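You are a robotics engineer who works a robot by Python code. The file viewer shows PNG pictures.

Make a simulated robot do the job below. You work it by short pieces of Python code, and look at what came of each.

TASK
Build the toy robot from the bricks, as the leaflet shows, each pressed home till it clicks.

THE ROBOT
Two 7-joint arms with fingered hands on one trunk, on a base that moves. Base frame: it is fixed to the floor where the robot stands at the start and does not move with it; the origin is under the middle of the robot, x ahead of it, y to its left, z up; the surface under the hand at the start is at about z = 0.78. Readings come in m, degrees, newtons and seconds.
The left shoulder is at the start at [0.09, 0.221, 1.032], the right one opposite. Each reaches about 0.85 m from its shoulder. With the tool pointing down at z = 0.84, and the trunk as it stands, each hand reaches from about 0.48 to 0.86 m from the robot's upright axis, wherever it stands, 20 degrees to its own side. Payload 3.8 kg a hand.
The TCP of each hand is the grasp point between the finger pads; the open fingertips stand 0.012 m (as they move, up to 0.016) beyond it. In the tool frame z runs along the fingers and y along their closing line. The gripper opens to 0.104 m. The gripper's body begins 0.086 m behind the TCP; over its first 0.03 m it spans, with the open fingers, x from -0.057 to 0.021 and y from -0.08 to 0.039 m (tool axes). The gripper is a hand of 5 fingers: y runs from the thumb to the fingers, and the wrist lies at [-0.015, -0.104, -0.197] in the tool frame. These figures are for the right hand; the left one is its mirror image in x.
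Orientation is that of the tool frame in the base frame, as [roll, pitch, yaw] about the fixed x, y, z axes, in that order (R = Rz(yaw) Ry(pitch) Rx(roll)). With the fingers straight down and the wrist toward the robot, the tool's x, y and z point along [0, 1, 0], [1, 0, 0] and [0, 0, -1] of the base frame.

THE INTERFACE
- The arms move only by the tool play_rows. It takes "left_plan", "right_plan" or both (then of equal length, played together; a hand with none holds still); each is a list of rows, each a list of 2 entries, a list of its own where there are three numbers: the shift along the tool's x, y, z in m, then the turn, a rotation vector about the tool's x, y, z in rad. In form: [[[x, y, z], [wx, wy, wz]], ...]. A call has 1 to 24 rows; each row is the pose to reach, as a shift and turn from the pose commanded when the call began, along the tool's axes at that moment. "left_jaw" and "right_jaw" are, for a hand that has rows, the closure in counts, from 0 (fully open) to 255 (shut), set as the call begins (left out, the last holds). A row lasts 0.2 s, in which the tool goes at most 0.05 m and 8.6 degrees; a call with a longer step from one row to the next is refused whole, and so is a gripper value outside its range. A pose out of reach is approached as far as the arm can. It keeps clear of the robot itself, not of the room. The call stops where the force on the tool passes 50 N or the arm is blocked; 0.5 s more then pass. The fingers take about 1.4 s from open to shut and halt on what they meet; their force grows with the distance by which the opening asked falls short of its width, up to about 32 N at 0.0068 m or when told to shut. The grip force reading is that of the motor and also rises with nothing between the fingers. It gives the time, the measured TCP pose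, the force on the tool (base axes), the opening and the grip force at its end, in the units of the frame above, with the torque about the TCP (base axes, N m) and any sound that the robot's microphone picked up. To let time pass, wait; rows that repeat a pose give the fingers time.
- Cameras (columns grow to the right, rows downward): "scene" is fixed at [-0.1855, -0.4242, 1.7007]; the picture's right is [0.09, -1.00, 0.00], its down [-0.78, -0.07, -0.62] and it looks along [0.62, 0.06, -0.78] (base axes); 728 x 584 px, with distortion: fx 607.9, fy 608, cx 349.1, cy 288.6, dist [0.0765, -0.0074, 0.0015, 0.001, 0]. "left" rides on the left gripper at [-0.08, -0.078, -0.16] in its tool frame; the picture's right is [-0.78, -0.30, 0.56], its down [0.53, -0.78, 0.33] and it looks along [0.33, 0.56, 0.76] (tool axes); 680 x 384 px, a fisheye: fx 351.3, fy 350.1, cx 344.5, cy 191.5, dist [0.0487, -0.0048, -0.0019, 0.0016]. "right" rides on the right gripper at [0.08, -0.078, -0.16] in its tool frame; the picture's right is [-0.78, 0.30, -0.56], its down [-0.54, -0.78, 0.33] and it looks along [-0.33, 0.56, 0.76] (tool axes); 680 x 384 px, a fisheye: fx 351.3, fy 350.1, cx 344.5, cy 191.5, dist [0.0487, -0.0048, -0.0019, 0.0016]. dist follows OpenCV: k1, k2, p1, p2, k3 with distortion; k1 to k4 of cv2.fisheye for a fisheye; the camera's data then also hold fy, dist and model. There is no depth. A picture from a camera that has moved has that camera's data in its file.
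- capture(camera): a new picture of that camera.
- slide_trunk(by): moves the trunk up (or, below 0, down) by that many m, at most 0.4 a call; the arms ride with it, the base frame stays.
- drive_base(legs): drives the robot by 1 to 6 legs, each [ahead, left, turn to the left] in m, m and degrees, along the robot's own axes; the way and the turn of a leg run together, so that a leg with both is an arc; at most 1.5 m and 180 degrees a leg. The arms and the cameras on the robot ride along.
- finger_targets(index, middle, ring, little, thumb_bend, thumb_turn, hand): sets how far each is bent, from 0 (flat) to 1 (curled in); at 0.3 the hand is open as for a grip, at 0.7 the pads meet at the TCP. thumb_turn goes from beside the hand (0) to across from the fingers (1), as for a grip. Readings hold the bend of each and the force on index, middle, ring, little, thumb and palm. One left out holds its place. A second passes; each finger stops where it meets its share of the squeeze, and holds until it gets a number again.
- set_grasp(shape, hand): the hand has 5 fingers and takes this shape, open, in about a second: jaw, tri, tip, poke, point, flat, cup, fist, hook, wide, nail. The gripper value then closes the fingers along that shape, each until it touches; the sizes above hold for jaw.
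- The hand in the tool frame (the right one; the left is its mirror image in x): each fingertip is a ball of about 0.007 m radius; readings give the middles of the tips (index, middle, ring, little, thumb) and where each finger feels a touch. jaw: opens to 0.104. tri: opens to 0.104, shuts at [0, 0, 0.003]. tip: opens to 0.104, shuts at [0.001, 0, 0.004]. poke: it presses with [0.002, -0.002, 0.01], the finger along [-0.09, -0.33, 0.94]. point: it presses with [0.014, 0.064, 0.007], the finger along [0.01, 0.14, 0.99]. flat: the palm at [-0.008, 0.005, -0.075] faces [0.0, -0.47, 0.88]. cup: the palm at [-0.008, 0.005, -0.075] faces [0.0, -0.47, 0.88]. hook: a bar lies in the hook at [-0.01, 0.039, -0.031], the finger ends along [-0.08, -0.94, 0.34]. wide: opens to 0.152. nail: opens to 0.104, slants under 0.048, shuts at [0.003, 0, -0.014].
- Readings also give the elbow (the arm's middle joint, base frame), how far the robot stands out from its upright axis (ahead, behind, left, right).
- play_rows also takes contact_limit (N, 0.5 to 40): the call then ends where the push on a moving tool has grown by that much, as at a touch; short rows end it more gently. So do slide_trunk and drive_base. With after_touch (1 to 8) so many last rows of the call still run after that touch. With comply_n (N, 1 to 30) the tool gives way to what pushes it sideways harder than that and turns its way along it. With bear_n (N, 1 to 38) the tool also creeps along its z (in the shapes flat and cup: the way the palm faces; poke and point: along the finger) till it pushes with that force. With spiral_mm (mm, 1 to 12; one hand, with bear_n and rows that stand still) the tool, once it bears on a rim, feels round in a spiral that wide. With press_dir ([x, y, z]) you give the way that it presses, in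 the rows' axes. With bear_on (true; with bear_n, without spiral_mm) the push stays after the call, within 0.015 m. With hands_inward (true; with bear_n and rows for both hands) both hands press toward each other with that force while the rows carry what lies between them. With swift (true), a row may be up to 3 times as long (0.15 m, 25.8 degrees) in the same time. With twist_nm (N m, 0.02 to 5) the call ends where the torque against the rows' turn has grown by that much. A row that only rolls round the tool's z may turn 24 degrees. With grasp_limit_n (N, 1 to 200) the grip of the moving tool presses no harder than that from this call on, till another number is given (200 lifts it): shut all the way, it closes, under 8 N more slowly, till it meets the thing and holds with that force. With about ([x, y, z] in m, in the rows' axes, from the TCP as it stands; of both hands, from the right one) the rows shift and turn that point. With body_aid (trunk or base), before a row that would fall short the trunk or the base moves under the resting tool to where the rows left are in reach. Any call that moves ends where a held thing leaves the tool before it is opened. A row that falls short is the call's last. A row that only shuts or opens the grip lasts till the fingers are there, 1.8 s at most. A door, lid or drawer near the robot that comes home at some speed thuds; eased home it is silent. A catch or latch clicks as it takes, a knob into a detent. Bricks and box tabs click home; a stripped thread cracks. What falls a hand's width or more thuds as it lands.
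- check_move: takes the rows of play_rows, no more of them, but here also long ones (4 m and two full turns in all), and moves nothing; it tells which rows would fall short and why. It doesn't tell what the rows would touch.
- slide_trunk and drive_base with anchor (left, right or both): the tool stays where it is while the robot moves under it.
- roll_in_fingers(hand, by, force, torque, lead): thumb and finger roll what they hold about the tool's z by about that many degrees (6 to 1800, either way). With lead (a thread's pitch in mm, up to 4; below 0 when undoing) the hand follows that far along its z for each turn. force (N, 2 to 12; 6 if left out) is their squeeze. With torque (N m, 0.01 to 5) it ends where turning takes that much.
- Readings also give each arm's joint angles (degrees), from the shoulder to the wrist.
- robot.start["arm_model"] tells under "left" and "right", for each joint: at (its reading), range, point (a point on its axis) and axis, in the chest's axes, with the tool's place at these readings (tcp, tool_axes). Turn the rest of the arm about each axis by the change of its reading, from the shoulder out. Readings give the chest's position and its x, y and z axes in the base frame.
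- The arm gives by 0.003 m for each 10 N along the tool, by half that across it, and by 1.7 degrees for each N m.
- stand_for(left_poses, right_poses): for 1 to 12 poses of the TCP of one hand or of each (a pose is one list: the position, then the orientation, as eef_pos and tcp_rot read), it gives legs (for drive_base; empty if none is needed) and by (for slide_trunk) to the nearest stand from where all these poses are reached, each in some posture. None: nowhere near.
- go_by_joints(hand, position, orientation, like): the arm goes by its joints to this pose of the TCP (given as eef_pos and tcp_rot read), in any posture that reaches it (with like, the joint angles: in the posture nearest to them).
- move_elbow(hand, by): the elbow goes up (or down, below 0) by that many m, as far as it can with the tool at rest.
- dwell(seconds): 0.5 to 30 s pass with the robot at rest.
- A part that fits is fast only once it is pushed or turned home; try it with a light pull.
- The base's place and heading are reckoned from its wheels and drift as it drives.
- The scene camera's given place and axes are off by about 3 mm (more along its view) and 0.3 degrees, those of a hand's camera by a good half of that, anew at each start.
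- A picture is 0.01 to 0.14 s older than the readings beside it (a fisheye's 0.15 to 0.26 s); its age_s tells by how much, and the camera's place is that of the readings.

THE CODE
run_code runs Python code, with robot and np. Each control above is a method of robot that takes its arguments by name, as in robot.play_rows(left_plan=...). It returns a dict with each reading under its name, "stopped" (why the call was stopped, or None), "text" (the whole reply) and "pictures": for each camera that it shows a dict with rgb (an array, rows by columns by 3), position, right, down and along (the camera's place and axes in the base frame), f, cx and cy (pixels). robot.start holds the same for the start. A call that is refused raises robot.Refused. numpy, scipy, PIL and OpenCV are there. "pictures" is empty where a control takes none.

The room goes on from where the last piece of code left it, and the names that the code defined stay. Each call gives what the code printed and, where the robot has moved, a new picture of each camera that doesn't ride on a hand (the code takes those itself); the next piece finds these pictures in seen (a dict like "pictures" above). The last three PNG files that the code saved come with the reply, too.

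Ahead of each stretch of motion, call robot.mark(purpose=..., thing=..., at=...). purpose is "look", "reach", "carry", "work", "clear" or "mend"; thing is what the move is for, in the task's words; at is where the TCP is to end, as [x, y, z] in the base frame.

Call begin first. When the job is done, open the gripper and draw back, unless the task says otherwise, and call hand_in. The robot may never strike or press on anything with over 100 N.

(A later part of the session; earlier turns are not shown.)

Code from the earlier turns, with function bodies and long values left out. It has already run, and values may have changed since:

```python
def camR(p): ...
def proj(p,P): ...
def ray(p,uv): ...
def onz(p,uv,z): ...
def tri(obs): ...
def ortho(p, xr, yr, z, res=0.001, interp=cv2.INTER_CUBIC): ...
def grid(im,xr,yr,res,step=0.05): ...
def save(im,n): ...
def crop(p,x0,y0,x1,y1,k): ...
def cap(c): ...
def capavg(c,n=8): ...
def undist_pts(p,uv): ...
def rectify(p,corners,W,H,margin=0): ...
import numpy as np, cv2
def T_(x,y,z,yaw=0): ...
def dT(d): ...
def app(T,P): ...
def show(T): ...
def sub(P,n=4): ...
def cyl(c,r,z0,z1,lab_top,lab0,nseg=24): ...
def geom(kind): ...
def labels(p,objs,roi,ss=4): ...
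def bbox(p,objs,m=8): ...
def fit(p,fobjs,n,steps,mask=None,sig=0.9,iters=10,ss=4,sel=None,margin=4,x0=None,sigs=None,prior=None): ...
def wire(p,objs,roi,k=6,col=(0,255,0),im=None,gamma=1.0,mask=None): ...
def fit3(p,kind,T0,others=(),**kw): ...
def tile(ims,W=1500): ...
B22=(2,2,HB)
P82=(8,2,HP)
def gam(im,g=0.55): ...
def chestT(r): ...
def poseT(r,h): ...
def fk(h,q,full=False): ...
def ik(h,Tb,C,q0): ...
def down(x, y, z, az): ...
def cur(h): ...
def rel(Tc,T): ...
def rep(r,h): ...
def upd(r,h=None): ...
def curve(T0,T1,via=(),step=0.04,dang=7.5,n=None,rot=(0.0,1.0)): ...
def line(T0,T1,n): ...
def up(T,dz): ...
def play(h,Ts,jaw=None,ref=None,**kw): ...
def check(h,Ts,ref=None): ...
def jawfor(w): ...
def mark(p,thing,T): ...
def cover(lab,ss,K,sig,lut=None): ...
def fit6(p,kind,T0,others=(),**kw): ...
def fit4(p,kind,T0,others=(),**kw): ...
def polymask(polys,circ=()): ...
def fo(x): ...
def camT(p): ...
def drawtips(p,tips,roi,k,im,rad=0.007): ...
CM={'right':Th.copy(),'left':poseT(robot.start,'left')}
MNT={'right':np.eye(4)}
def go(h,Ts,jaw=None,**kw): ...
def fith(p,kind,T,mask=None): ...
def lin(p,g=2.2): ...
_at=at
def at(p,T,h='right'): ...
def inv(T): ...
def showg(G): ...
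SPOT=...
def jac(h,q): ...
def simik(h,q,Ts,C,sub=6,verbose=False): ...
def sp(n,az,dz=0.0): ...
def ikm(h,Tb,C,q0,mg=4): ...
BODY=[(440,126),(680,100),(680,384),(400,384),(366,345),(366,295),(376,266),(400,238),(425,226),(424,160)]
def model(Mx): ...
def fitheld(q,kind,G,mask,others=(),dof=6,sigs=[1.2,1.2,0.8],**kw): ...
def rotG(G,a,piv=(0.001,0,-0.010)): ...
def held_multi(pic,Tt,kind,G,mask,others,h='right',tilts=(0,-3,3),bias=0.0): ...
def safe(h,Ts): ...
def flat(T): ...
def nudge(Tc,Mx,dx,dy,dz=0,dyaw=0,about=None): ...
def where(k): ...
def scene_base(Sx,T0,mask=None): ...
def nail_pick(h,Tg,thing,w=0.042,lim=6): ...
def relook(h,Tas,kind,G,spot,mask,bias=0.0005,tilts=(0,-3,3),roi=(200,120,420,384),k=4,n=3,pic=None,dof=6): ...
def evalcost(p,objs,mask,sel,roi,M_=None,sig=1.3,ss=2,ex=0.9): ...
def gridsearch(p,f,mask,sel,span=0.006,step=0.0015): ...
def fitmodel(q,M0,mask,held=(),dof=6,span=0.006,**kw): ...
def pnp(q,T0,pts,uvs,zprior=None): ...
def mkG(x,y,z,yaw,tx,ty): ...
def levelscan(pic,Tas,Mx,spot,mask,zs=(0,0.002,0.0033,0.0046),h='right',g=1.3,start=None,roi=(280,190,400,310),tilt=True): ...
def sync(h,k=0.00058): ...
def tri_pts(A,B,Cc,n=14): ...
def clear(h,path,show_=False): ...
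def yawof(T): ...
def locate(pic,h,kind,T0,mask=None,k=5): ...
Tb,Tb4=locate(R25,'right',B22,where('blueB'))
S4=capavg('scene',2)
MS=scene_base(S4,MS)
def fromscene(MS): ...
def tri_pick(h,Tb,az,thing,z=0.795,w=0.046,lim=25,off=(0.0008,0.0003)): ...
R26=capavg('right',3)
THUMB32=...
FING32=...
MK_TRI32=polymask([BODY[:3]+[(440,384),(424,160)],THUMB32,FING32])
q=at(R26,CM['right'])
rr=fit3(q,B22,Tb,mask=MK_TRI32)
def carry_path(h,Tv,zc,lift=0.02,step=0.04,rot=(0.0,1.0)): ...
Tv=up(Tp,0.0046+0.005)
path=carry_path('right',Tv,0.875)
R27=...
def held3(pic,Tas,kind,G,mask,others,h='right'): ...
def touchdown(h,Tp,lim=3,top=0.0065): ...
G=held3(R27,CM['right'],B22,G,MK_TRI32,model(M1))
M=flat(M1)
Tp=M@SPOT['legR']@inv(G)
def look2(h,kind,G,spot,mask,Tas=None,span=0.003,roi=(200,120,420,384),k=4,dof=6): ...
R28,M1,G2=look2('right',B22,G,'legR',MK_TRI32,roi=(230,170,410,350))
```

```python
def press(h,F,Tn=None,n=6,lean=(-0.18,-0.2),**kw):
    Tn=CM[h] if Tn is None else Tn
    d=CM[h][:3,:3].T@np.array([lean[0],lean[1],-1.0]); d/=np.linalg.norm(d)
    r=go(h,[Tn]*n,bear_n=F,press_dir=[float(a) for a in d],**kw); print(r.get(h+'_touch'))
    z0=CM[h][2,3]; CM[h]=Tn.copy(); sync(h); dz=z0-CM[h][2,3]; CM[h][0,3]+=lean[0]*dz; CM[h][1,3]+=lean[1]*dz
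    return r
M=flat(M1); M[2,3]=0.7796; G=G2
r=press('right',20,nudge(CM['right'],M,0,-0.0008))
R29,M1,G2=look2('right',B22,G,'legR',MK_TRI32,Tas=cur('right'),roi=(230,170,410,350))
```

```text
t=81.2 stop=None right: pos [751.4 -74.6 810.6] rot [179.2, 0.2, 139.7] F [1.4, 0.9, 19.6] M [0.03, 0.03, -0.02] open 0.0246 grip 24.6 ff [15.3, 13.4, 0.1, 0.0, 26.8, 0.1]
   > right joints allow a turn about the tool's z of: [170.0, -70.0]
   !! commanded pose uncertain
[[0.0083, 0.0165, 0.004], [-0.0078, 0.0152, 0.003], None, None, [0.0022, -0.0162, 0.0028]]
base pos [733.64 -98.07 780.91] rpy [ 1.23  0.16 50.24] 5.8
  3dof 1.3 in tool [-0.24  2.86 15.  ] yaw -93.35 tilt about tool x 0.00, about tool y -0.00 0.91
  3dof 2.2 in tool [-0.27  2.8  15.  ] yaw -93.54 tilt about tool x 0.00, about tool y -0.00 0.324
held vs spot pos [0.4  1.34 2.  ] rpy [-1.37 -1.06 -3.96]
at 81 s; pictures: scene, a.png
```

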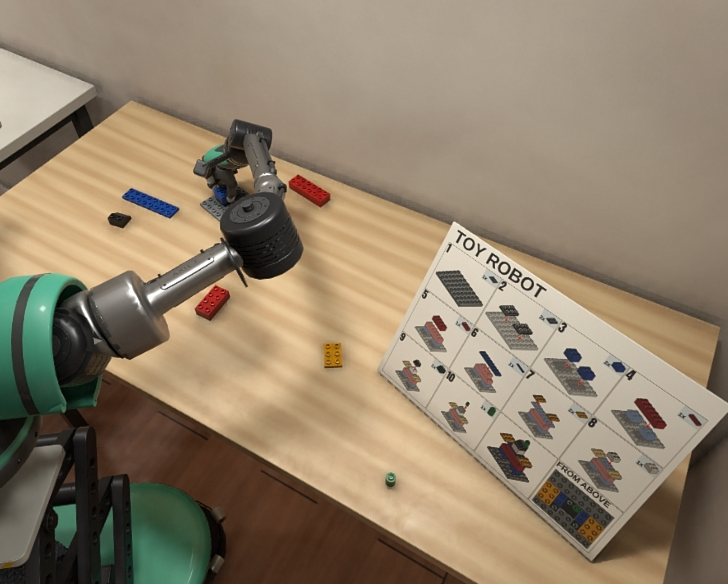

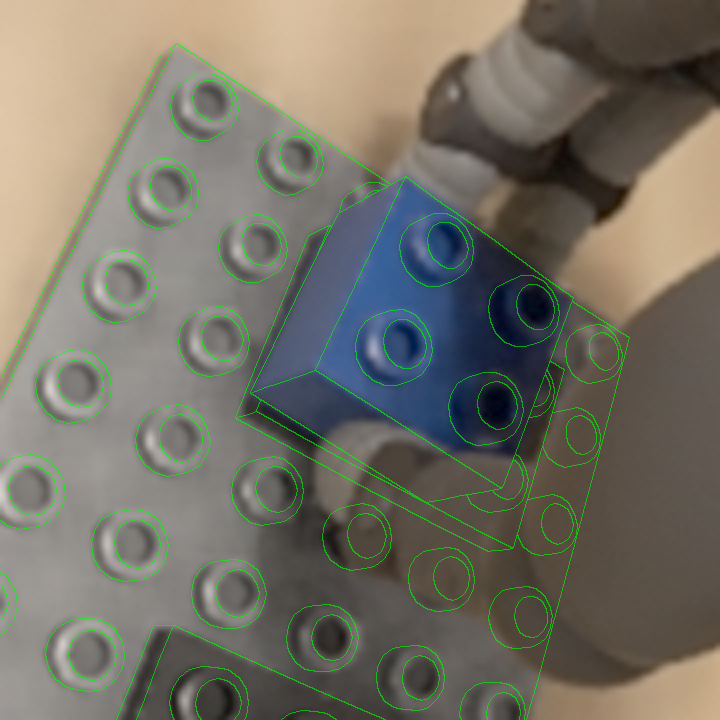

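```python
mark('mend','blue 2x2 brick (first leg)',Tp)
Tn=nudge(up(Tp,0.0062),M,0,-0.0014)
r=go('right',line(CM['right'],Tn,3)); print(r.get('right_touch'))
R30,M1,G2=look2('right',B22,G,'legR',MK_TRI32,Tas=CM['right'],roi=(230,170,410,350))
G6=held_multi(R30,CM['right'],B22,G2,MK_TRI32,model(M1),tilts=(0,))
```

```text
t=82.3 stop=None right: pos [751.5 -74.8 811.3] rot [179.8, -0.2, 139.8] F [0.0, -0.6, 0.0] M [0.0, 0.01, 0.02] open 0.0235 grip 24.9 ff [12.2, 11.7, 0.1, 0.0, 24.1, 0.0]
   > right joints allow a turn about the tool's z of: [170.0, -70.0]
[[0.0084, 0.016, 0.0048], [-0.0077, 0.015, 0.0032], None, None, [0.001, -0.0158, 0.0033]]
base pos [735.15 -98.27 782.45] rpy [ 0.67  0.18 50.31] 5.9
  3dof 1.3 in tool [ 0.32  2.79 15.  ] yaw -91.49 tilt about tool x 0.00, about tool y -0.00 0.882
  3dof 2.2 in tool [ 0.33  2.8  15.  ] yaw -91.40 tilt about tool x 0.00, about tool y -0.00 0.331
held vs spot pos [0.06 1.55 3.43] rpy [-0.66 -0.21 -2.22]
  g1.3 in tool [-0.37  3.96 17.31] yaw -91.47 tilt about tool x -0.32, about tool y 0.76 0.878
  g2.2 in tool [-0.32  4.65 17.73] yaw -90.73 tilt about tool x -1.40, about tool y 1.26 0.336
at 82 s; pictures: scene, a.png
```

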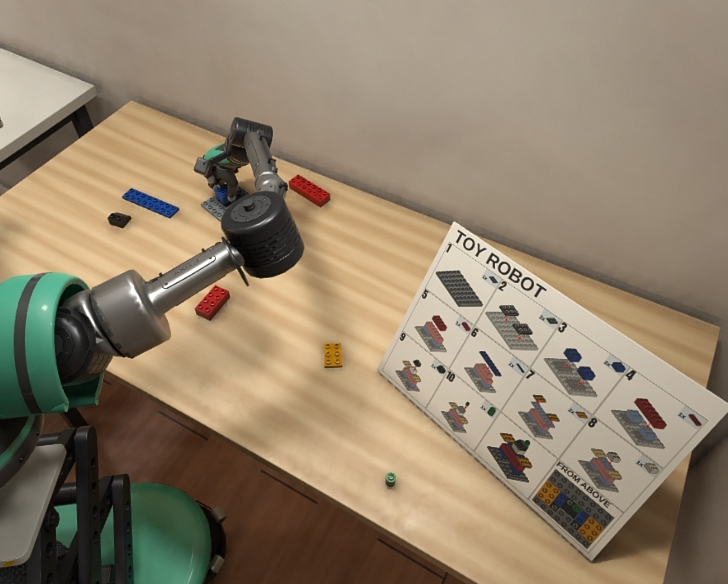

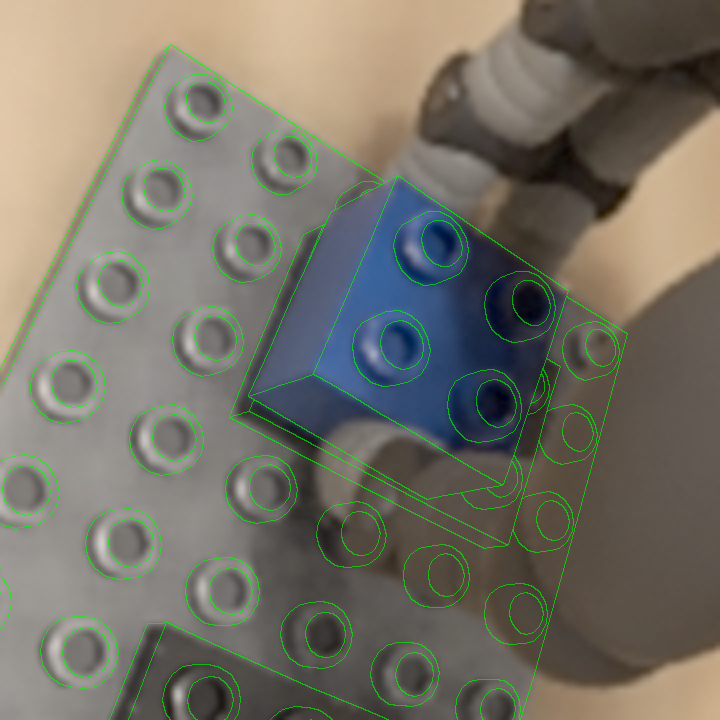

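```python
G=G2; M=flat(M1)
Tn=nudge(CM['right'],M,0.0,-0.0017,0.0015,2.0)
r=go('right',[Tn,Tn])
R31,M1,G2=look2('right',B22,G,'legR',MK_TRI32,Tas=CM['right'],roi=(230,170,410,350))
```

```text
t=82.8 stop=None right: pos [753.8 -77.1 814. ] rot [179.7, -0.1, 141.5] F [0.9, 0.6, 0.3] M [-0.02, 0.0, 0.01] open 0.0235 grip 25.3 ff [12.2, 11.7, 0.0, 0.1, 24.1, 0.0]
   > right joints allow a turn about the tool's z of: [170.0, -60.0]
base pos [ 736.24 -100.13  782.73] rpy [ 0.6   0.24 51.59] 6.1
  3dof 1.3 in tool [ 0.29  2.78 15.  ] yaw -91.50 tilt about tool x 0.00, about tool y -0.00 0.891
  3dof 2.2 in tool [ 0.3   2.77 15.  ] yaw -91.53 tilt about tool x 0.00, about tool y -0.00 0.34
held vs spot pos [0.77 1.21 4.7 ] rpy [-0.59 -0.26 -1.57]
at 83 s; pictures: scene, a.png
```

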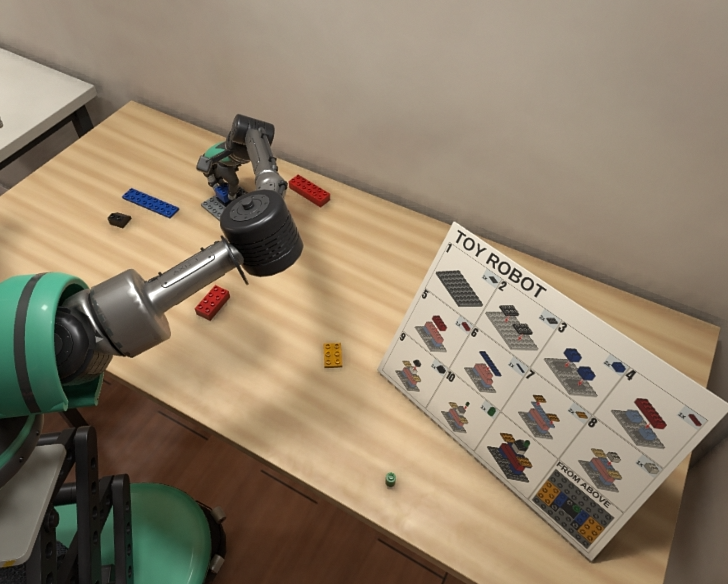

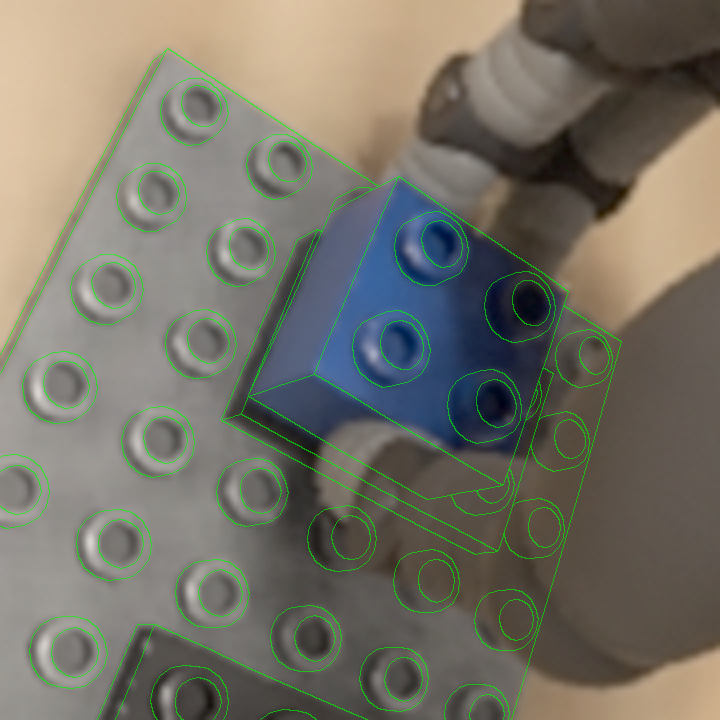

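```python
R31b=capavg('right',3); print('ages',R30['age_s'],R31['age_s'],R31b['age_s'],'diff',np.abs(R31b['f32']-R31['f32']).mean())
for nm,pic,Tt in (('R27',R27,None),('R28',R28,None),('R29',R29,None),('R30',R30,None),('R31',R31,None),('R31b',R31b,None)):
    q=at(pic,CM['right'])
    T0=where('blue8'); x,y,Cc=gridsearch(q,lambda x,y:[(P82,T_(x,y,0)@T0)],None,[0],span=0.009,step=0.003)
    rr=fit3(q,P82,T_(x,y,0)@T0,sigs=[2.5,1.7,1.2,1.2]); corner=app(rr['T'],[-0.056,0,0])
    print(nm,'blue8 end as seen from the present commanded pose',np.round(corner*1000,2),round(yawof(rr['T']),2))
S5=capavg('scene',2)
save(tile([crop(S4,190,170,290,245,6),crop(S5,190,170,290,245,6),crop(R30,100,60,420,384,2),crop(R31b,100,60,420,384,2)],1400),'a.png')
```

```text
ages 0.212 0.212 0.212 diff 1.3774186
R27 blue8 end as seen from the present commanded pose [706.48  30.78 780.  ] 69.19
R28 blue8 end as seen from the present commanded pose [710.57  34.61 780.  ] 69.23
R29 blue8 end as seen from the present commanded pose [711.06  36.08 780.  ] 69.37
R30 blue8 end as seen from the present commanded pose [711.08  37.29 780.  ] 69.26
R31 blue8 end as seen from the present commanded pose [711.22  36.82 780.  ] 68.62
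R31b blue8 end as seen from the present commanded pose [711.22  36.81 780.  ] 68.64
at 83 s; pictures: a.png
```

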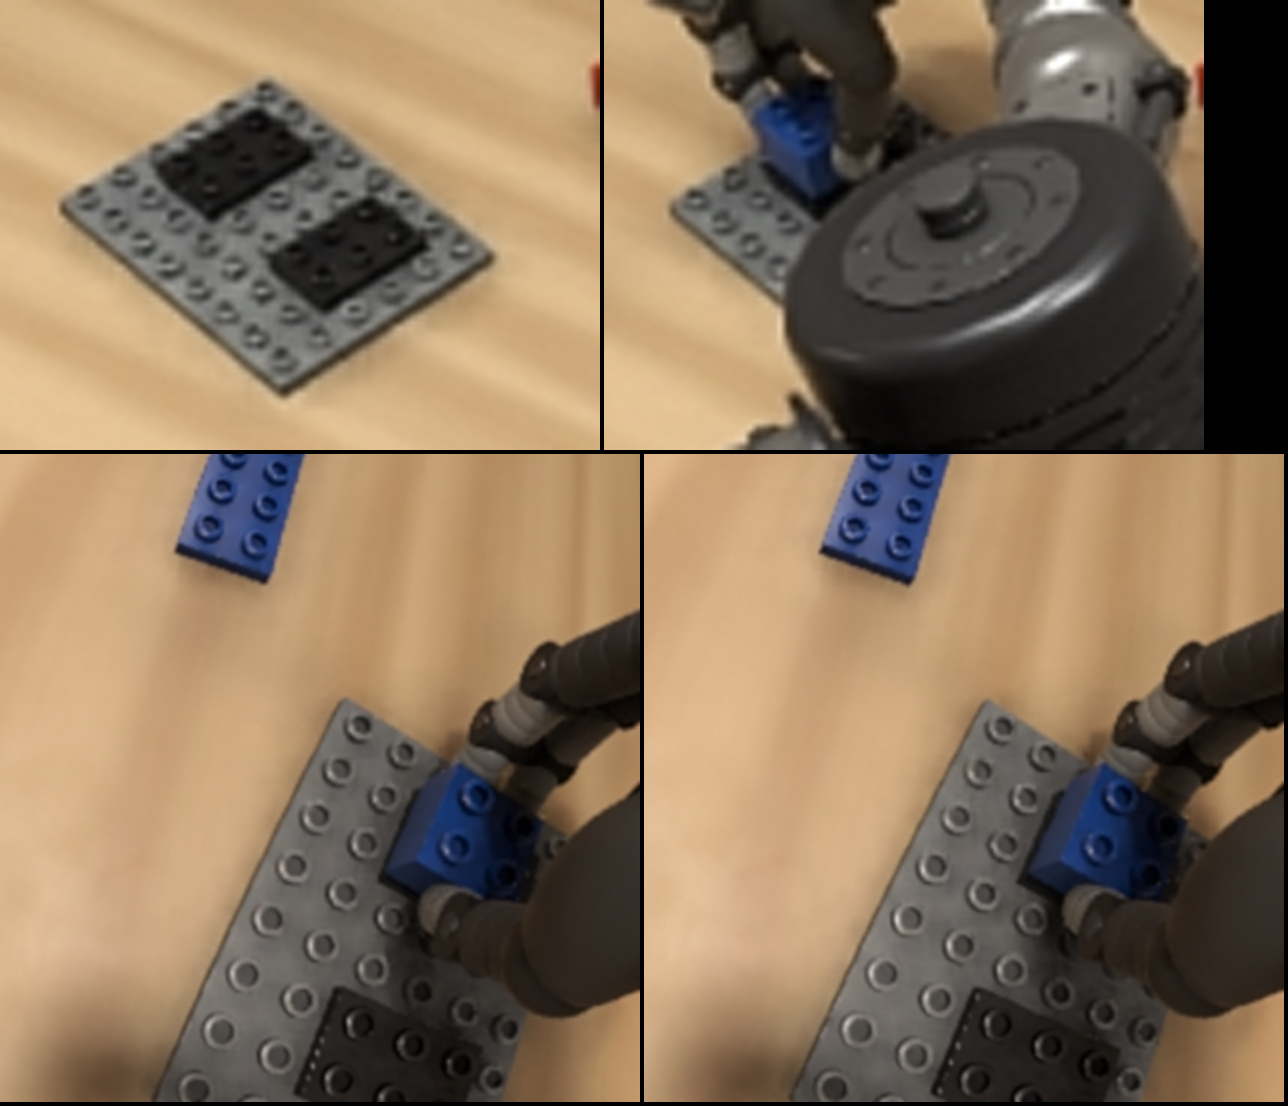

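```python
r=upd(robot.dwell(seconds=0.5),'right')
R32,M1,G2=look2('right',B22,G2,'legR',MK_TRI32,Tas=CM['right'],roi=(230,170,410,350))
```

```text
t=83.3 stop=None right: pos [753.7 -77.1 813.8] rot [179.7, -0.1, 141.5] F [0.1, 0.4, 0.7] M [0.0, 0.01, 0.01] open 0.0235 grip 24.4 ff [12.3, 11.7, 0.1, 0.0, 24.1, 0.0]
base pos [734.83 -98.79 780.98] rpy [ 0.54 -0.17 50.54] 6.4
  3dof 1.3 in tool [ 0.35  2.8  15.  ] yaw -91.27 tilt about tool x 0.00, about tool y -0.00 0.893
  3dof 2.2 in tool [ 0.33  2.82 15.  ] yaw -91.15 tilt about tool x 0.00, about tool y -0.00 0.355
held vs spot pos [ 0.77 -0.09  6.22] rpy [-0.55  0.17 -0.22]
at 83 s; pictures: scene, a.png
```

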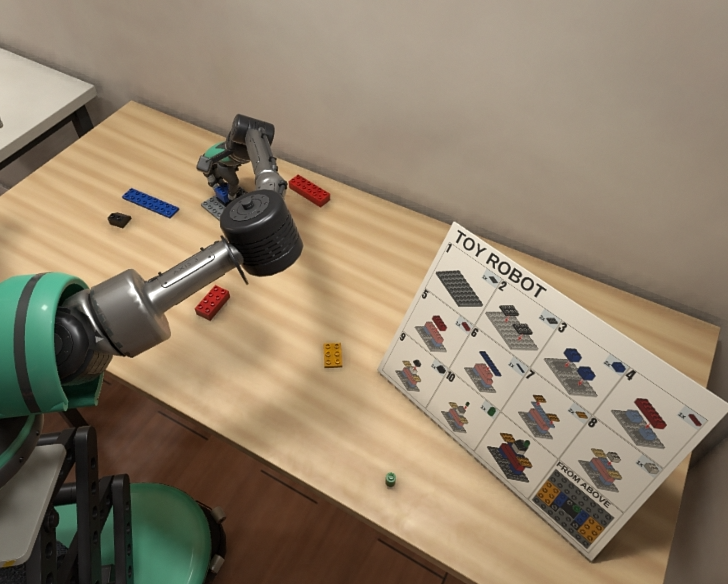

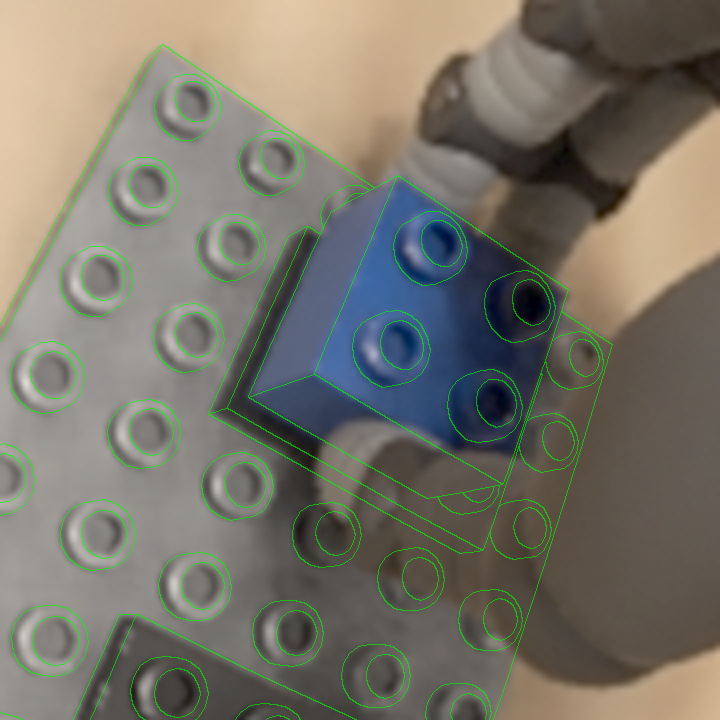

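```python
G=G2; M=flat(M1)
mark('work','blue 2x2 brick (first leg)',Tp)
Tn=nudge(CM['right'],M,-0.0004,-0.0002,-0.002)
r=go('right',[Tn])
r=go('right',[Tn]*2,bear_n=20,spiral_mm=2.5); print(r.get('right_touch'))
R33,M1,G2=look2('right',B22,G,'legR',MK_TRI32,Tas=cur('right'),roi=(230,170,410,350))
```

```text
t=83.7 stop=None right: pos [754.  -76.5 811.5] rot [179.7, -0.1, 141.5] F [0.2, -0.4, -0.4] M [0.0, -0.01, 0.03] open 0.0235 grip 24.7 ff [12.1, 11.9, 0.0, 0.0, 24.1, 0.0]
   > right joints allow a turn about the tool's z of: [170.0, -60.0]
t=94.6 stop=stopped in row 2 (right hand): it sank and bears again, or is held from two sides; the commanded pose is now the measured one right: pos [756.6 -76.4 807.5] rot [179.2, -0.2, 141.5] F [0.6, -0.3, 3.9] M [0.05, 0.02, 0.02] open 0.0235 grip 24.9 ff [12.4, 12.2, 0.0, 0.0, 24.7, 0.0]
   > right joints allow a turn about the tool's z of: [170.0, -60.0]
   > the right tool went since the first touch: [0.0033, -0.0004, -0.0029]
   > heard: click
   > stopped in row 2 (right hand): it sank and bears again, or is held from two sides; the commanded pose is now the measured one
   !! commanded pose uncertain
[[0.0082, 0.0159, 0.0038], [-0.0086, 0.0154, 0.0025], None, None, [0.0023, -0.0158, 0.0025]]
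base pos [735.41 -98.16 781.31] rpy [ 0.35 -0.17 48.71] 5.7
  3dof 1.3 in tool [ 0.54  2.74 15.  ] yaw -92.44 tilt about tool x 0.00, about tool y -0.00 0.82
  3dof 2.2 in tool [ 0.54  2.77 15.  ] yaw -92.09 tilt about tool x 0.00, about tool y -0.00 0.286
held vs spot pos [ 1.3  -0.76 -1.66] rpy [-0.12 -0.62  0.52]
at 95 s; pictures: scene, a.png
```

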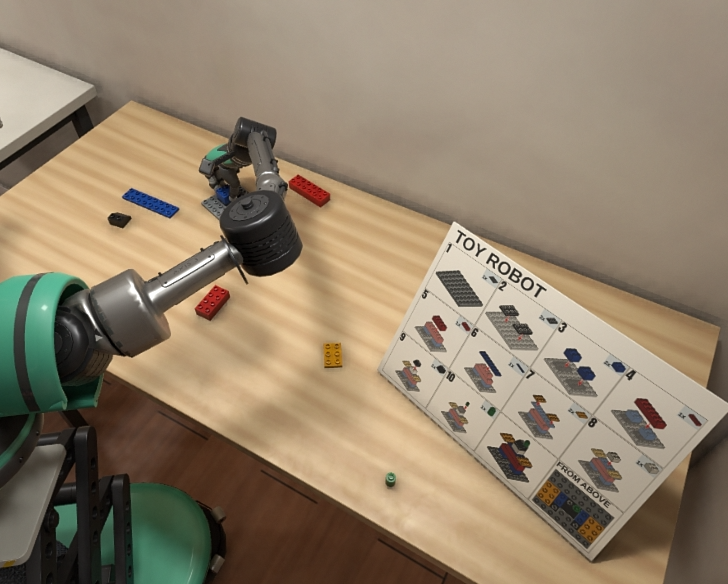

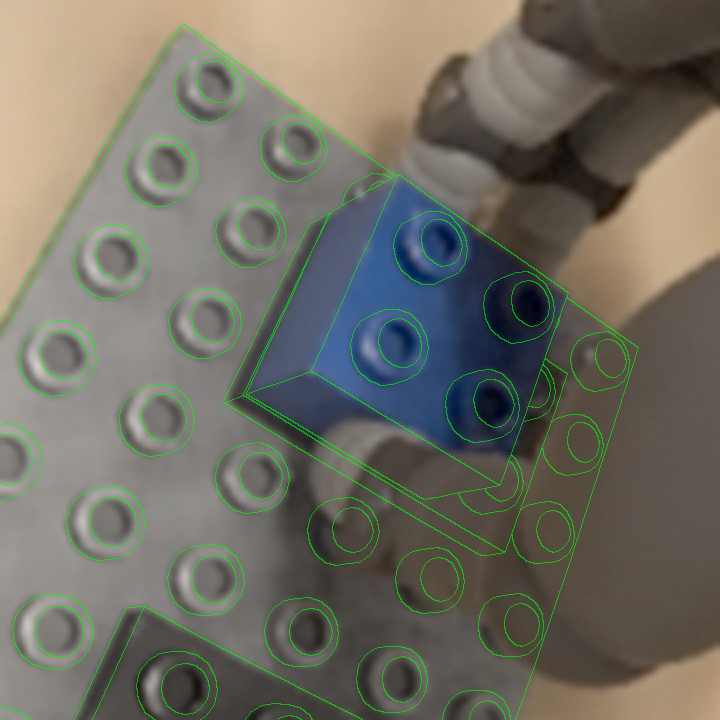

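```python
BUILT=['footL','footR','legR']
BIAS=T_(0.00045,-0.0009,-0.001)
CM['right']=cur('right'); M=flat(M1); M[2,3]=0.78
Tb=where('blueA')
def leave_path(h,Th,zc,rise=0.012,step=0.04,rot=(0.1,1.0),mid=None):
    T0=CM[h]; T1=up(T0,rise); b=Th[:3,3]; a=T1[:3,3]
    m=[(a[0]+b[0])/2,(a[1]+b[1])/2,zc+0.01] if mid is None else mid
    return [up(T0,0.001),T1]+curve(T1,Th,via=[[a[0],a[1],max(zc,a[2]+0.03)],m,[b[0],b[1],max(b[2]+0.03,zc-0.02)]],step=step,rot=rot)
for az in (6.9,96.9):
    Th=down(Tb[0,3],Tb[1,3],0.825,az); path=leave_path('right',Th,0.87); print(az,clear('right',path))
```

```text
13 rows; leaflet 0.153 table 0.130 short 88.8 end q [-63.  95.  77. 143.  55. -73.  69.]
6.9 False
13 rows; leaflet 0.158 table 0.141 short 0.0 end q [-26.  79.  44. 135. 113. -71. -51.]
96.9 True
at 95 s; pictures: scene
```

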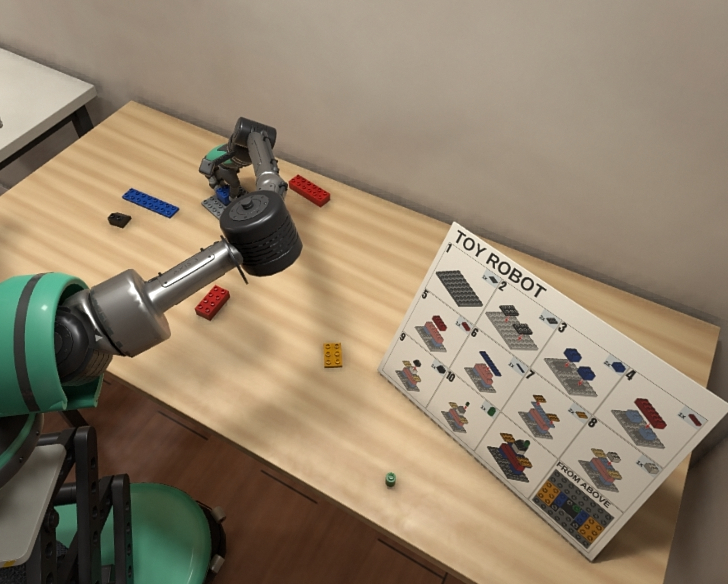

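```python
Th=down(Tb[0,3],Tb[1,3],0.825,96.9)@T_(0.0005,0,0); path=[CM['right'].copy()]+leave_path('right',Th,0.87)+[Th]
mark('reach','blue 2x2 brick (second leg)',up(Th,-0.03))
r=go('right',path,jaw=jawfor(0.050))
R34=capavg('right',3); save(crop(R34,0,0,680,384,2),'r.png')
MK_TRI50=polymask([BODY,[(302,310),(312,298),(335,298),(365,300),(366,384),(302,350)],[(335,200),(345,178),(375,150),(440,126),(440,230),(385,225),(360,232),(340,218)]])
Tb,Tb4=locate(R34,'right',B22,where('blueA'),MK_TRI50)
```

```text
t=99.4 stop=None right: pos [473.4  19.7 822.6] rot [-179.9, -0.3, -173.2] F [0.6, 0.3, -1.1] M [-0.02, 0.02, 0.01] open 0.0501 grip 0.0 ff [0.0, 0.1, 0.0, 0.0, 0.0, 0.0]
   > right joints allow a turn about the tool's z of: [20.0, -160.0]
3dof pos [474.97  24.62 780.  ] rpy [0.  0.  7.1] 1.7 | 4dof pos [474.29  23.66 782.31] rpy [0.   0.   7.23]
at 99 s; pictures: scene, r.png, a.png
```

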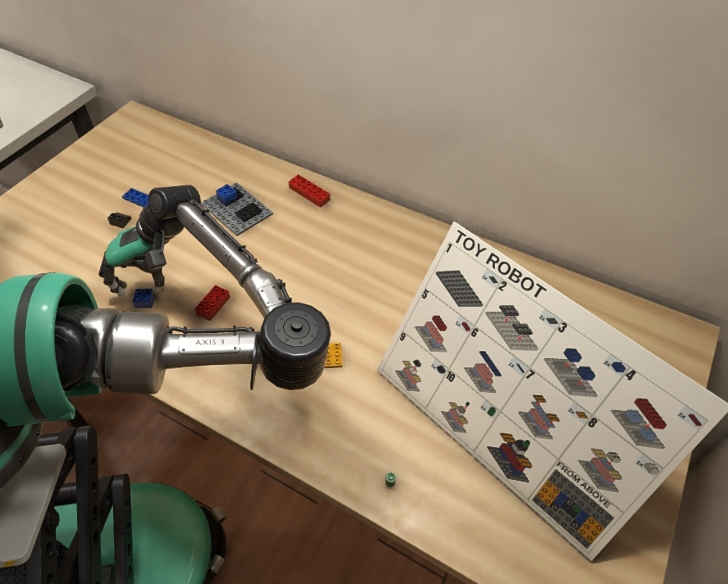

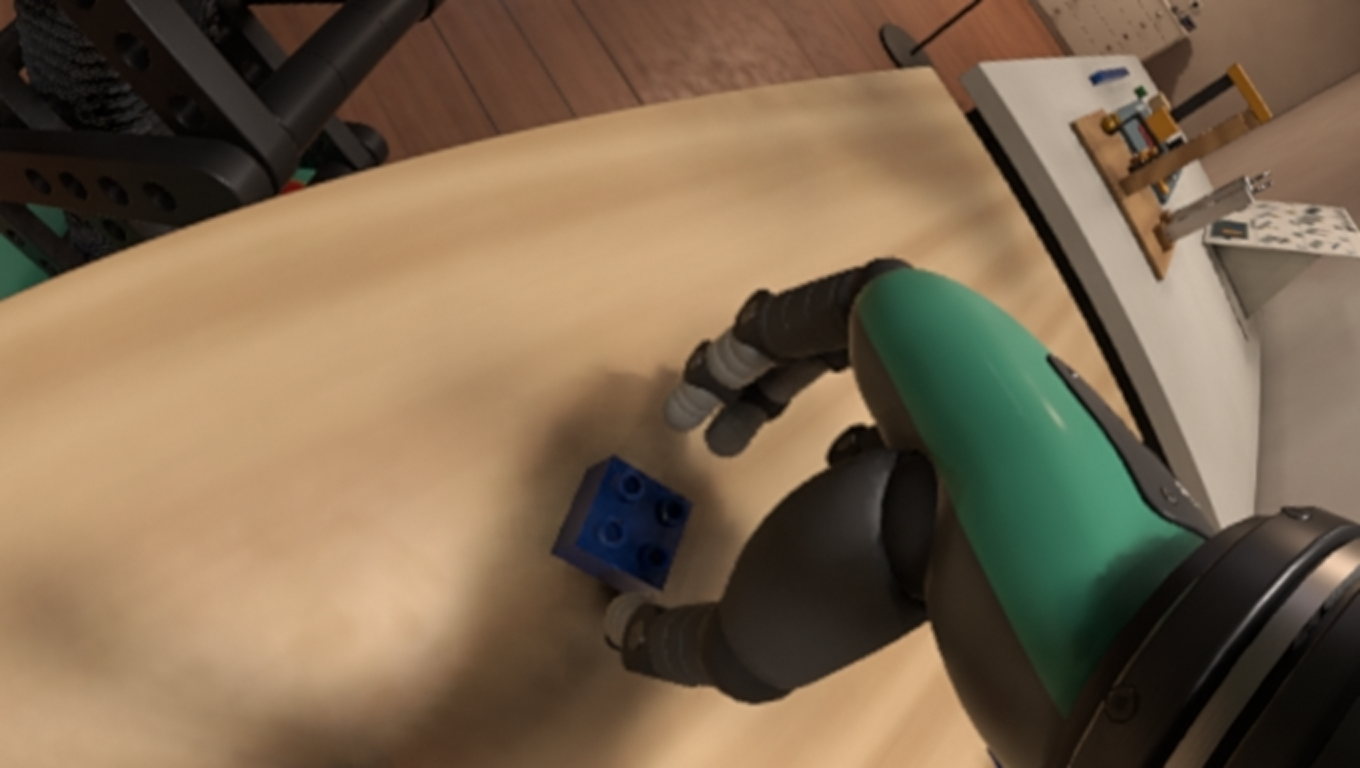

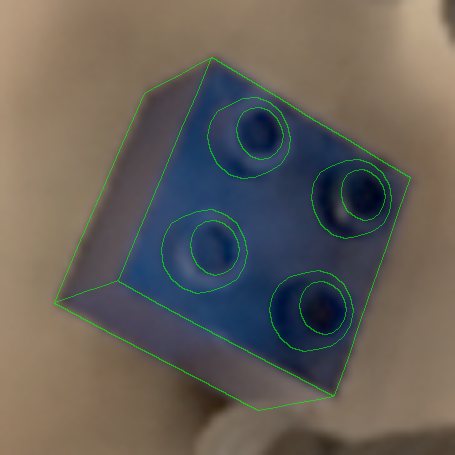

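```python
CM['right'][2,3]-=0.0023; Tb=Tb4.copy(); Tb[2,3]=0.78
r=tri_pick('right',Tb,yawof(Tb)+90,'blue 2x2 brick (second leg)',off=(0.0005,-0.002))
R35=capavg('right',3); q=at(R35,CM['right'])
rr=fit3(q,B22,Tb@T_(0,0,0,90),mask=MK_TRI32); G=inv(CM['right'])@rr['T']; print(showg(G),rr['rms'])
S6=capavg('scene',2); mkS=np.zeros((584,728),bool); mkS[195:260,190:215]=True
MS=scene_base(S6,T_(0.7327,-0.0949,0.78,48.5),mkS); print(show(MS),show(M))
Tp=M@SPOT['legL']@inv(BIAS@G); Tv=up(Tp,0.0046+0.003)
path=carry_path('right',Tv,0.87,rot=(0,0.8))+[Tv]
if clear('right',path):
    mark('carry','blue 2x2 brick (second leg)',Tp)
    r=go('right',path); print(r.get('right_touch'))
    R36,M1,G2=look2('right',B22,G,'legL',MK_TRI32,Tas=CM['right'],span=0.0045,roi=(200,110,410,330))
```

```text
t=100.8 stop=None right: pos [473.6  21.  793.8] rot [-179.9, -0.4, -172.8] F [0.8, 0.3, 0.0] M [0.0, 0.0, 0.0] open 0.0458 grip 0.2 ff [0.1, 0.0, 0.1, 0.0, 0.0, 0.0]
   > right joints allow a turn about the tool's z of: [20.0, -160.0]
t=102.1 stop=None right: pos [473.8  21.  794.1] rot [-179.9, -0.4, -172.8] F [0.0, -0.4, -0.1] M [-0.02, 0.02, 0.0] open 0.025 grip 24.7 ff [11.2, 8.9, 0.0, 0.0, 20.2, 0.1]
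   > right joints allow a turn about the tool's z of: [20.0, -160.0]
[[0.0085, 0.014, 0.0041], [-0.0088, 0.0138, 0.0033], None, None, [-0.0004, -0.0177, 0.0021]] [[0.009, 0.0183, 0.0038], [-0.0086, 0.0184, 0.0023], [-0.0253, -0.0062, -0.058], [-0.0361, -0.0084, -0.0637], [0.0, -0.0229, 0.0028]]
in tool [-0.97 -0.14 15.  ] yaw -88.31 tilt about tool x 0.00, about tool y -0.00 0.9163115173376992
pos [732.62 -95.98 780.  ] rpy [ 0.    0.   48.32] pos [735.41 -98.16 780.  ] rpy [ 0.    0.   48.71]
13 rows; leaflet 0.159 table 0.134 short 0.0 end q [-35. 100.  43.  90. 118. -50. -37.]
t=105.7 stop=None right: pos [ 713.8 -122.8  814.2] rot [-180.0, 0.0, 136.8] F [0.6, -0.3, -0.2] M [0.02, -0.02, 0.01] open 0.0208 grip 24.6 ff [14.0, 11.3, 0.0, 0.1, 25.4, 0.0]
   > right joints allow a turn about the tool's z of: [210.0, -100.0]
[[0.0085, 0.0139, 0.0035], [-0.0091, 0.015, 0.0042], None, None, [-0.0007, -0.0173, 0.003]]
base pos [735.85 -97.27 782.26] rpy [ 0.45 -0.05 48.95] 5.4
  3dof 1.3 in tool [-1.79  1.36 15.  ] yaw -85.73 tilt about tool x 0.00, about tool y -0.00 0.887
  3dof 2.2 in tool [-1.8   1.33 15.  ] yaw -85.75 tilt about tool x 0.00, about tool y -0.00 0.344
held vs spot pos [ 1.39 -1.34  4.37] rpy [-0.45  0.07  2.34]
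at 106 s; pictures: scene, a.png
```

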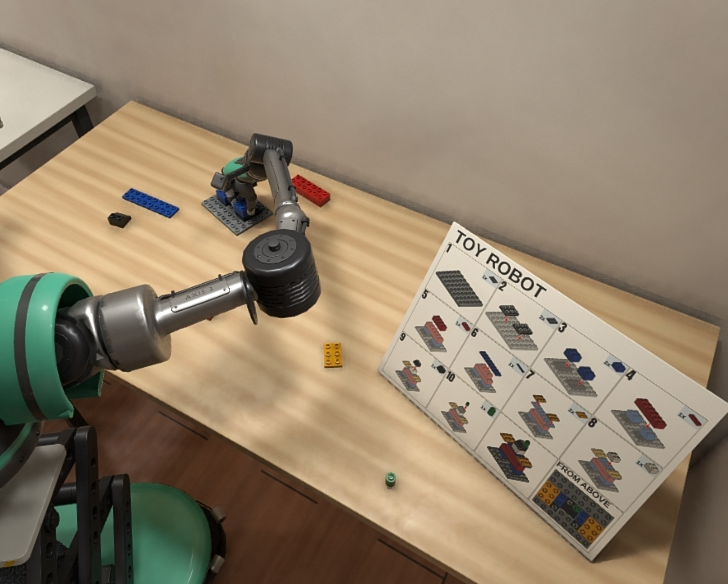

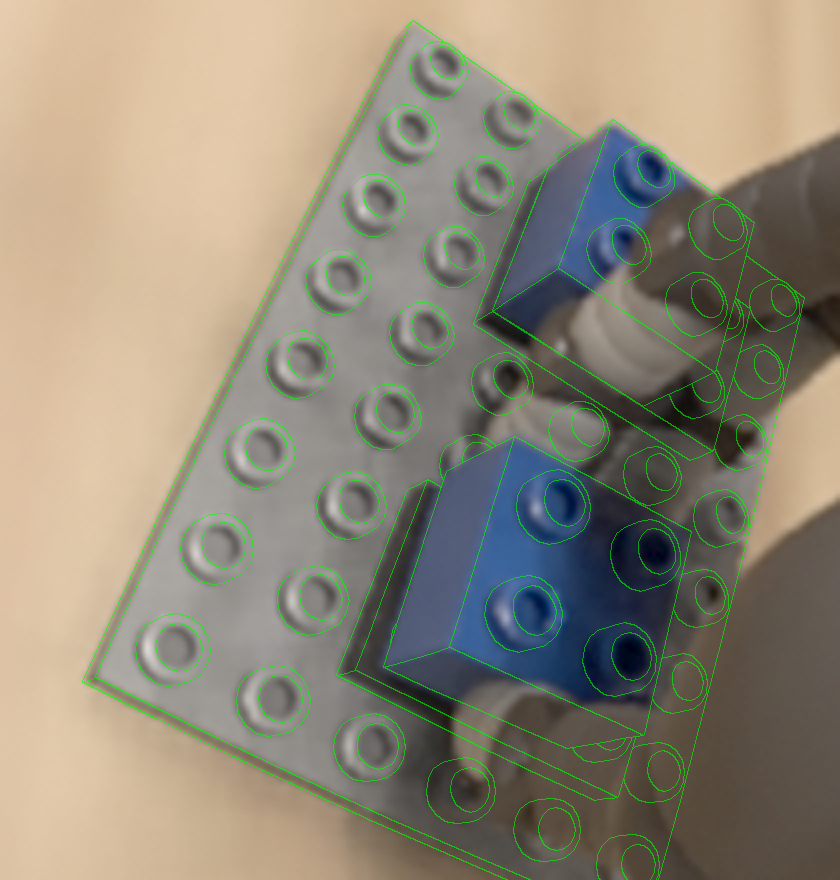

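```python
def along_ray(G,z,h='right'):
    v=G[:3,3]+G[:3,2]*0.012-MNT[h][:3,3]; return T_(*(v/v[2]*(z-G[2,3])))@G
G6=held_multi(R36,CM['right'],B22,G2,MK_TRI32,model(M1),tilts=(0,))
G=along_ray(G2,0.0138); M=flat(M1)
print('true offset',show(inv(M1@SPOT['legL'])@CM['right']@BIAS@G))
Tp=M@SPOT['legL']@inv(BIAS@G); mark('work','blue 2x2 brick (second leg)',Tp)
r=touchdown('right',Tp,top=0.006)
R37,M1,G2=look2('right',B22,G,'legL',MK_TRI32,roi=(230,170,410,350))
```

```text
g1.3 in tool [-1.48  1.16 14.96] yaw -85.61 tilt about tool x 0.56, about tool y 0.85 0.876
  g2.2 in tool [-2.21  2.   15.84] yaw -85.42 tilt about tool x -0.65, about tool y -0.01 0.35
true offset pos [-0.04 -0.22  6.56] rpy [-0.45  0.07  2.34]
t=107.5 stop=stopped in row 6 (right hand): the force on the tool changed by as much as was asked; the commanded pose now lies on the row's line, as far along as the tool got right: pos [ 714.4 -121.6  811.8] rot [-179.9, 0.1, 134.7] F [1.0, -0.3, 1.3] M [0.03, -0.02, 0.0] open 0.0208 grip 24.6 ff [15.1, 10.5, 0.0, 0.1, 25.7, 0.0]
   > right joints allow a turn about the tool's z of: [200.0, -110.0]
   > stopped in row 6 (right hand): the force on the tool changed by as much as was asked; the commanded pose now lies on the row's line, as far along as the tool got
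   !! commanded pose uncertain
above home by 3.9
base pos [735.09 -98.46 781.94] rpy [ 0.07 -0.18 48.82] 5.0
  3dof 1.3 in tool [ 0.13  0.36 13.8 ] yaw -89.71 tilt about tool x 0.00, about tool y -0.00 0.799
  3dof 2.2 in tool [ 0.17  0.29 13.8 ] yaw -89.88 tilt about tool x 0.00, about tool y -0.00 0.292
held vs spot pos [1.97 1.01 3.36] rpy [-0.08  0.18 -3.94]
at 107 s; pictures: scene, a.png
```

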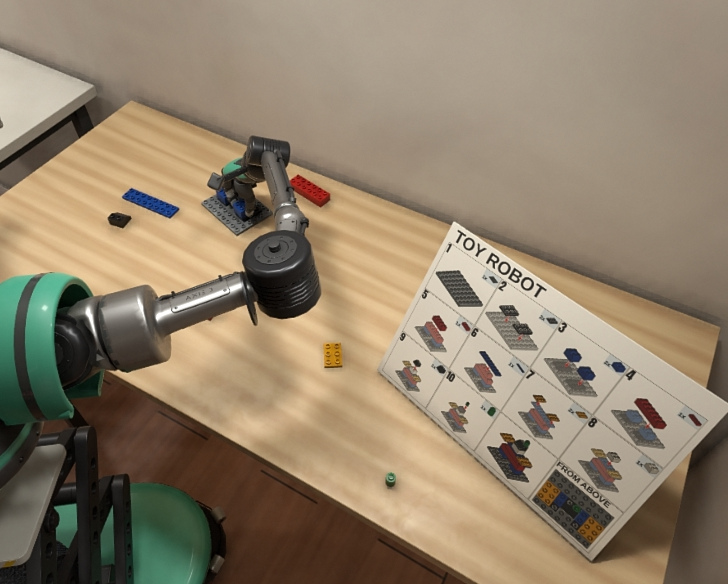

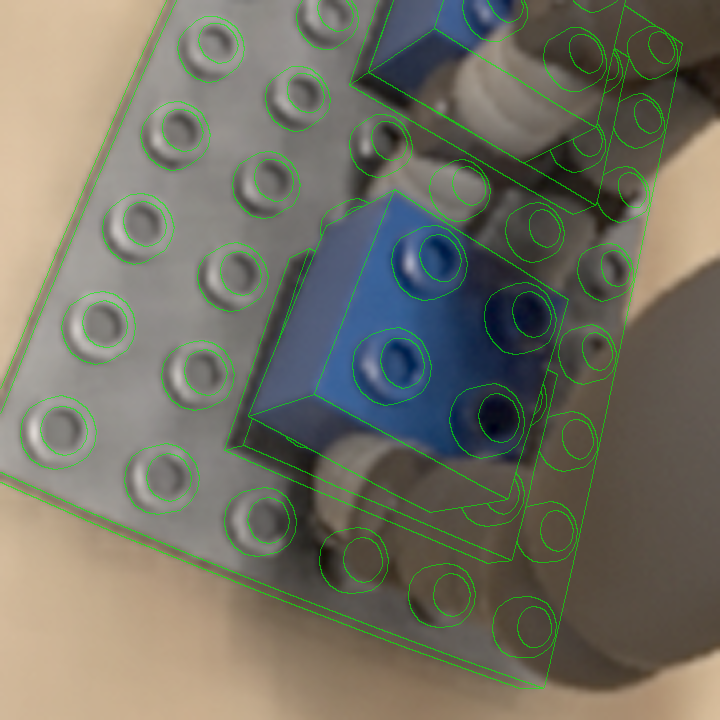

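```python
G=G2; M=flat(M1)
Tas=CM['right'].copy(); Tas[2,3]=cur('right')[2,3]
Tp=M@SPOT['legL']@inv(BIAS@G)
Tn=up(Tp,0.0062); print(show(CM['right']),show(Tn))
r=go('right',[up(CM['right'],0.002),Tn,Tn,Tn]); print(r.get('right_touch'),r['right_fingertips'])
R38,M1,G2=look2('right',B22,G,'legL',MK_TRI32,Tas=CM['right'],roi=(230,170,410,350))
print('true offset',show(inv(M1@SPOT['legL'])@CM['right']@BIAS@G2))
```

```text
pos [ 714.41 -120.79  811.05] rpy [180.     0.   134.68] pos [ 714.85 -122.51  813.74] rpy [180.     0.   138.62]
t=108.3 stop=None right: pos [ 716.6 -122.7  813.4] rot [-179.9, -0.1, 138.4] F [0.1, 0.1, -0.3] M [0.02, 0.01, 0.05] open 0.0203 grip 25.3 ff [14.2, 11.8, 0.1, 0.1, 25.9, 0.0]
   > right joints allow a turn about the tool's z of: [210.0, -100.0]
[[0.0086, 0.0127, 0.0038], [-0.0082, 0.0141, 0.0034], None, None, [-0.0002, -0.0176, 0.0031]] [[0.0087, 0.0172, 0.0042], [-0.0086, 0.0186, 0.0042], [-0.0246, -0.0034, -0.0664], [-0.0368, -0.0062, -0.0716], [0.0003, -0.0227, 0.0027]]
base pos [733.99 -98.78 781.16] rpy [ 0.25 -0.33 48.99] 5.3
  3dof 1.3 in tool [ 0.12  0.37 13.8 ] yaw -88.84 tilt about tool x 0.00, about tool y -0.00 0.881
  3dof 2.2 in tool [ 0.1   0.29 13.8 ] yaw -89.02 tilt about tool x 0.00, about tool y -0.00 0.35
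held vs spot pos [ 1.96 -0.94  6.15] rpy [-0.25  0.33  0.7 ]
true offset pos [ 1.07 -0.48  7.15] rpy [-0.25  0.33  0.7 ]
at 108 s; pictures: scene, a.png
```

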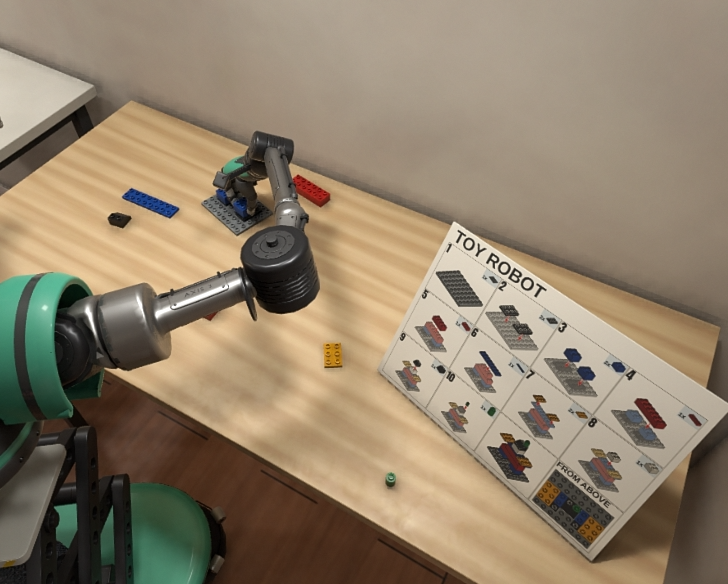

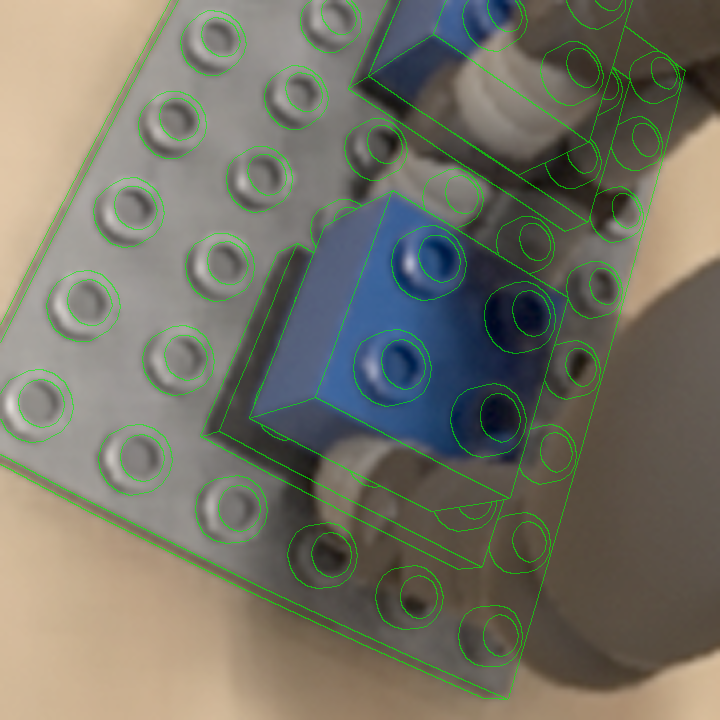

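```python
G=G2; M=flat(M1)
Tp=M@SPOT['legL']@inv(BIAS@G)
r=touchdown('right',Tp,top=0.006)
R39,M1,G2=look2('right',B22,G,'legL',MK_TRI32,roi=(230,170,410,350))
Tas=CM['right'].copy(); Tas[2,3]=cur('right')[2,3]; print('true offset',show(inv(M1@SPOT['legL'])@Tas@BIAS@G2))
```

```text
t=110.1 stop=stopped in row 6 (right hand): the force on the tool changed by as much as was asked; the commanded pose now lies on the row's line, as far along as the tool got right: pos [ 715.1 -124.   809.2] rot [-180.0, 0.0, 137.9] F [-1.1, 0.6, 2.2] M [0.0, 0.01, -0.02] open 0.0201 grip 24.7 ff [14.3, 11.3, 0.0, 0.1, 26.0, 0.0]
   > right joints allow a turn about the tool's z of: [210.0, -100.0]
   > stopped in row 6 (right hand): the force on the tool changed by as much as was asked; the commanded pose now lies on the row's line, as far along as the tool got
   !! commanded pose uncertain
above home by 2.4
base pos [733.67 -97.9  780.11] rpy [ 0.27 -0.12 50.59] 4.8
  3dof 1.3 in tool [ 0.19  0.2  13.8 ] yaw -87.17 tilt about tool x 0.00, about tool y -0.00 0.806
  3dof 2.2 in tool [ 0.19  0.09 13.8 ] yaw -87.44 tilt about tool x 0.00, about tool y -0.00 0.295
held vs spot pos [ 0.27 -0.23  2.56] rpy [-0.27  0.12  0.02]
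true offset pos [-0.61  0.26  3.56] rpy [-0.27  0.12  0.02]
at 110 s; pictures: scene, a.png
```

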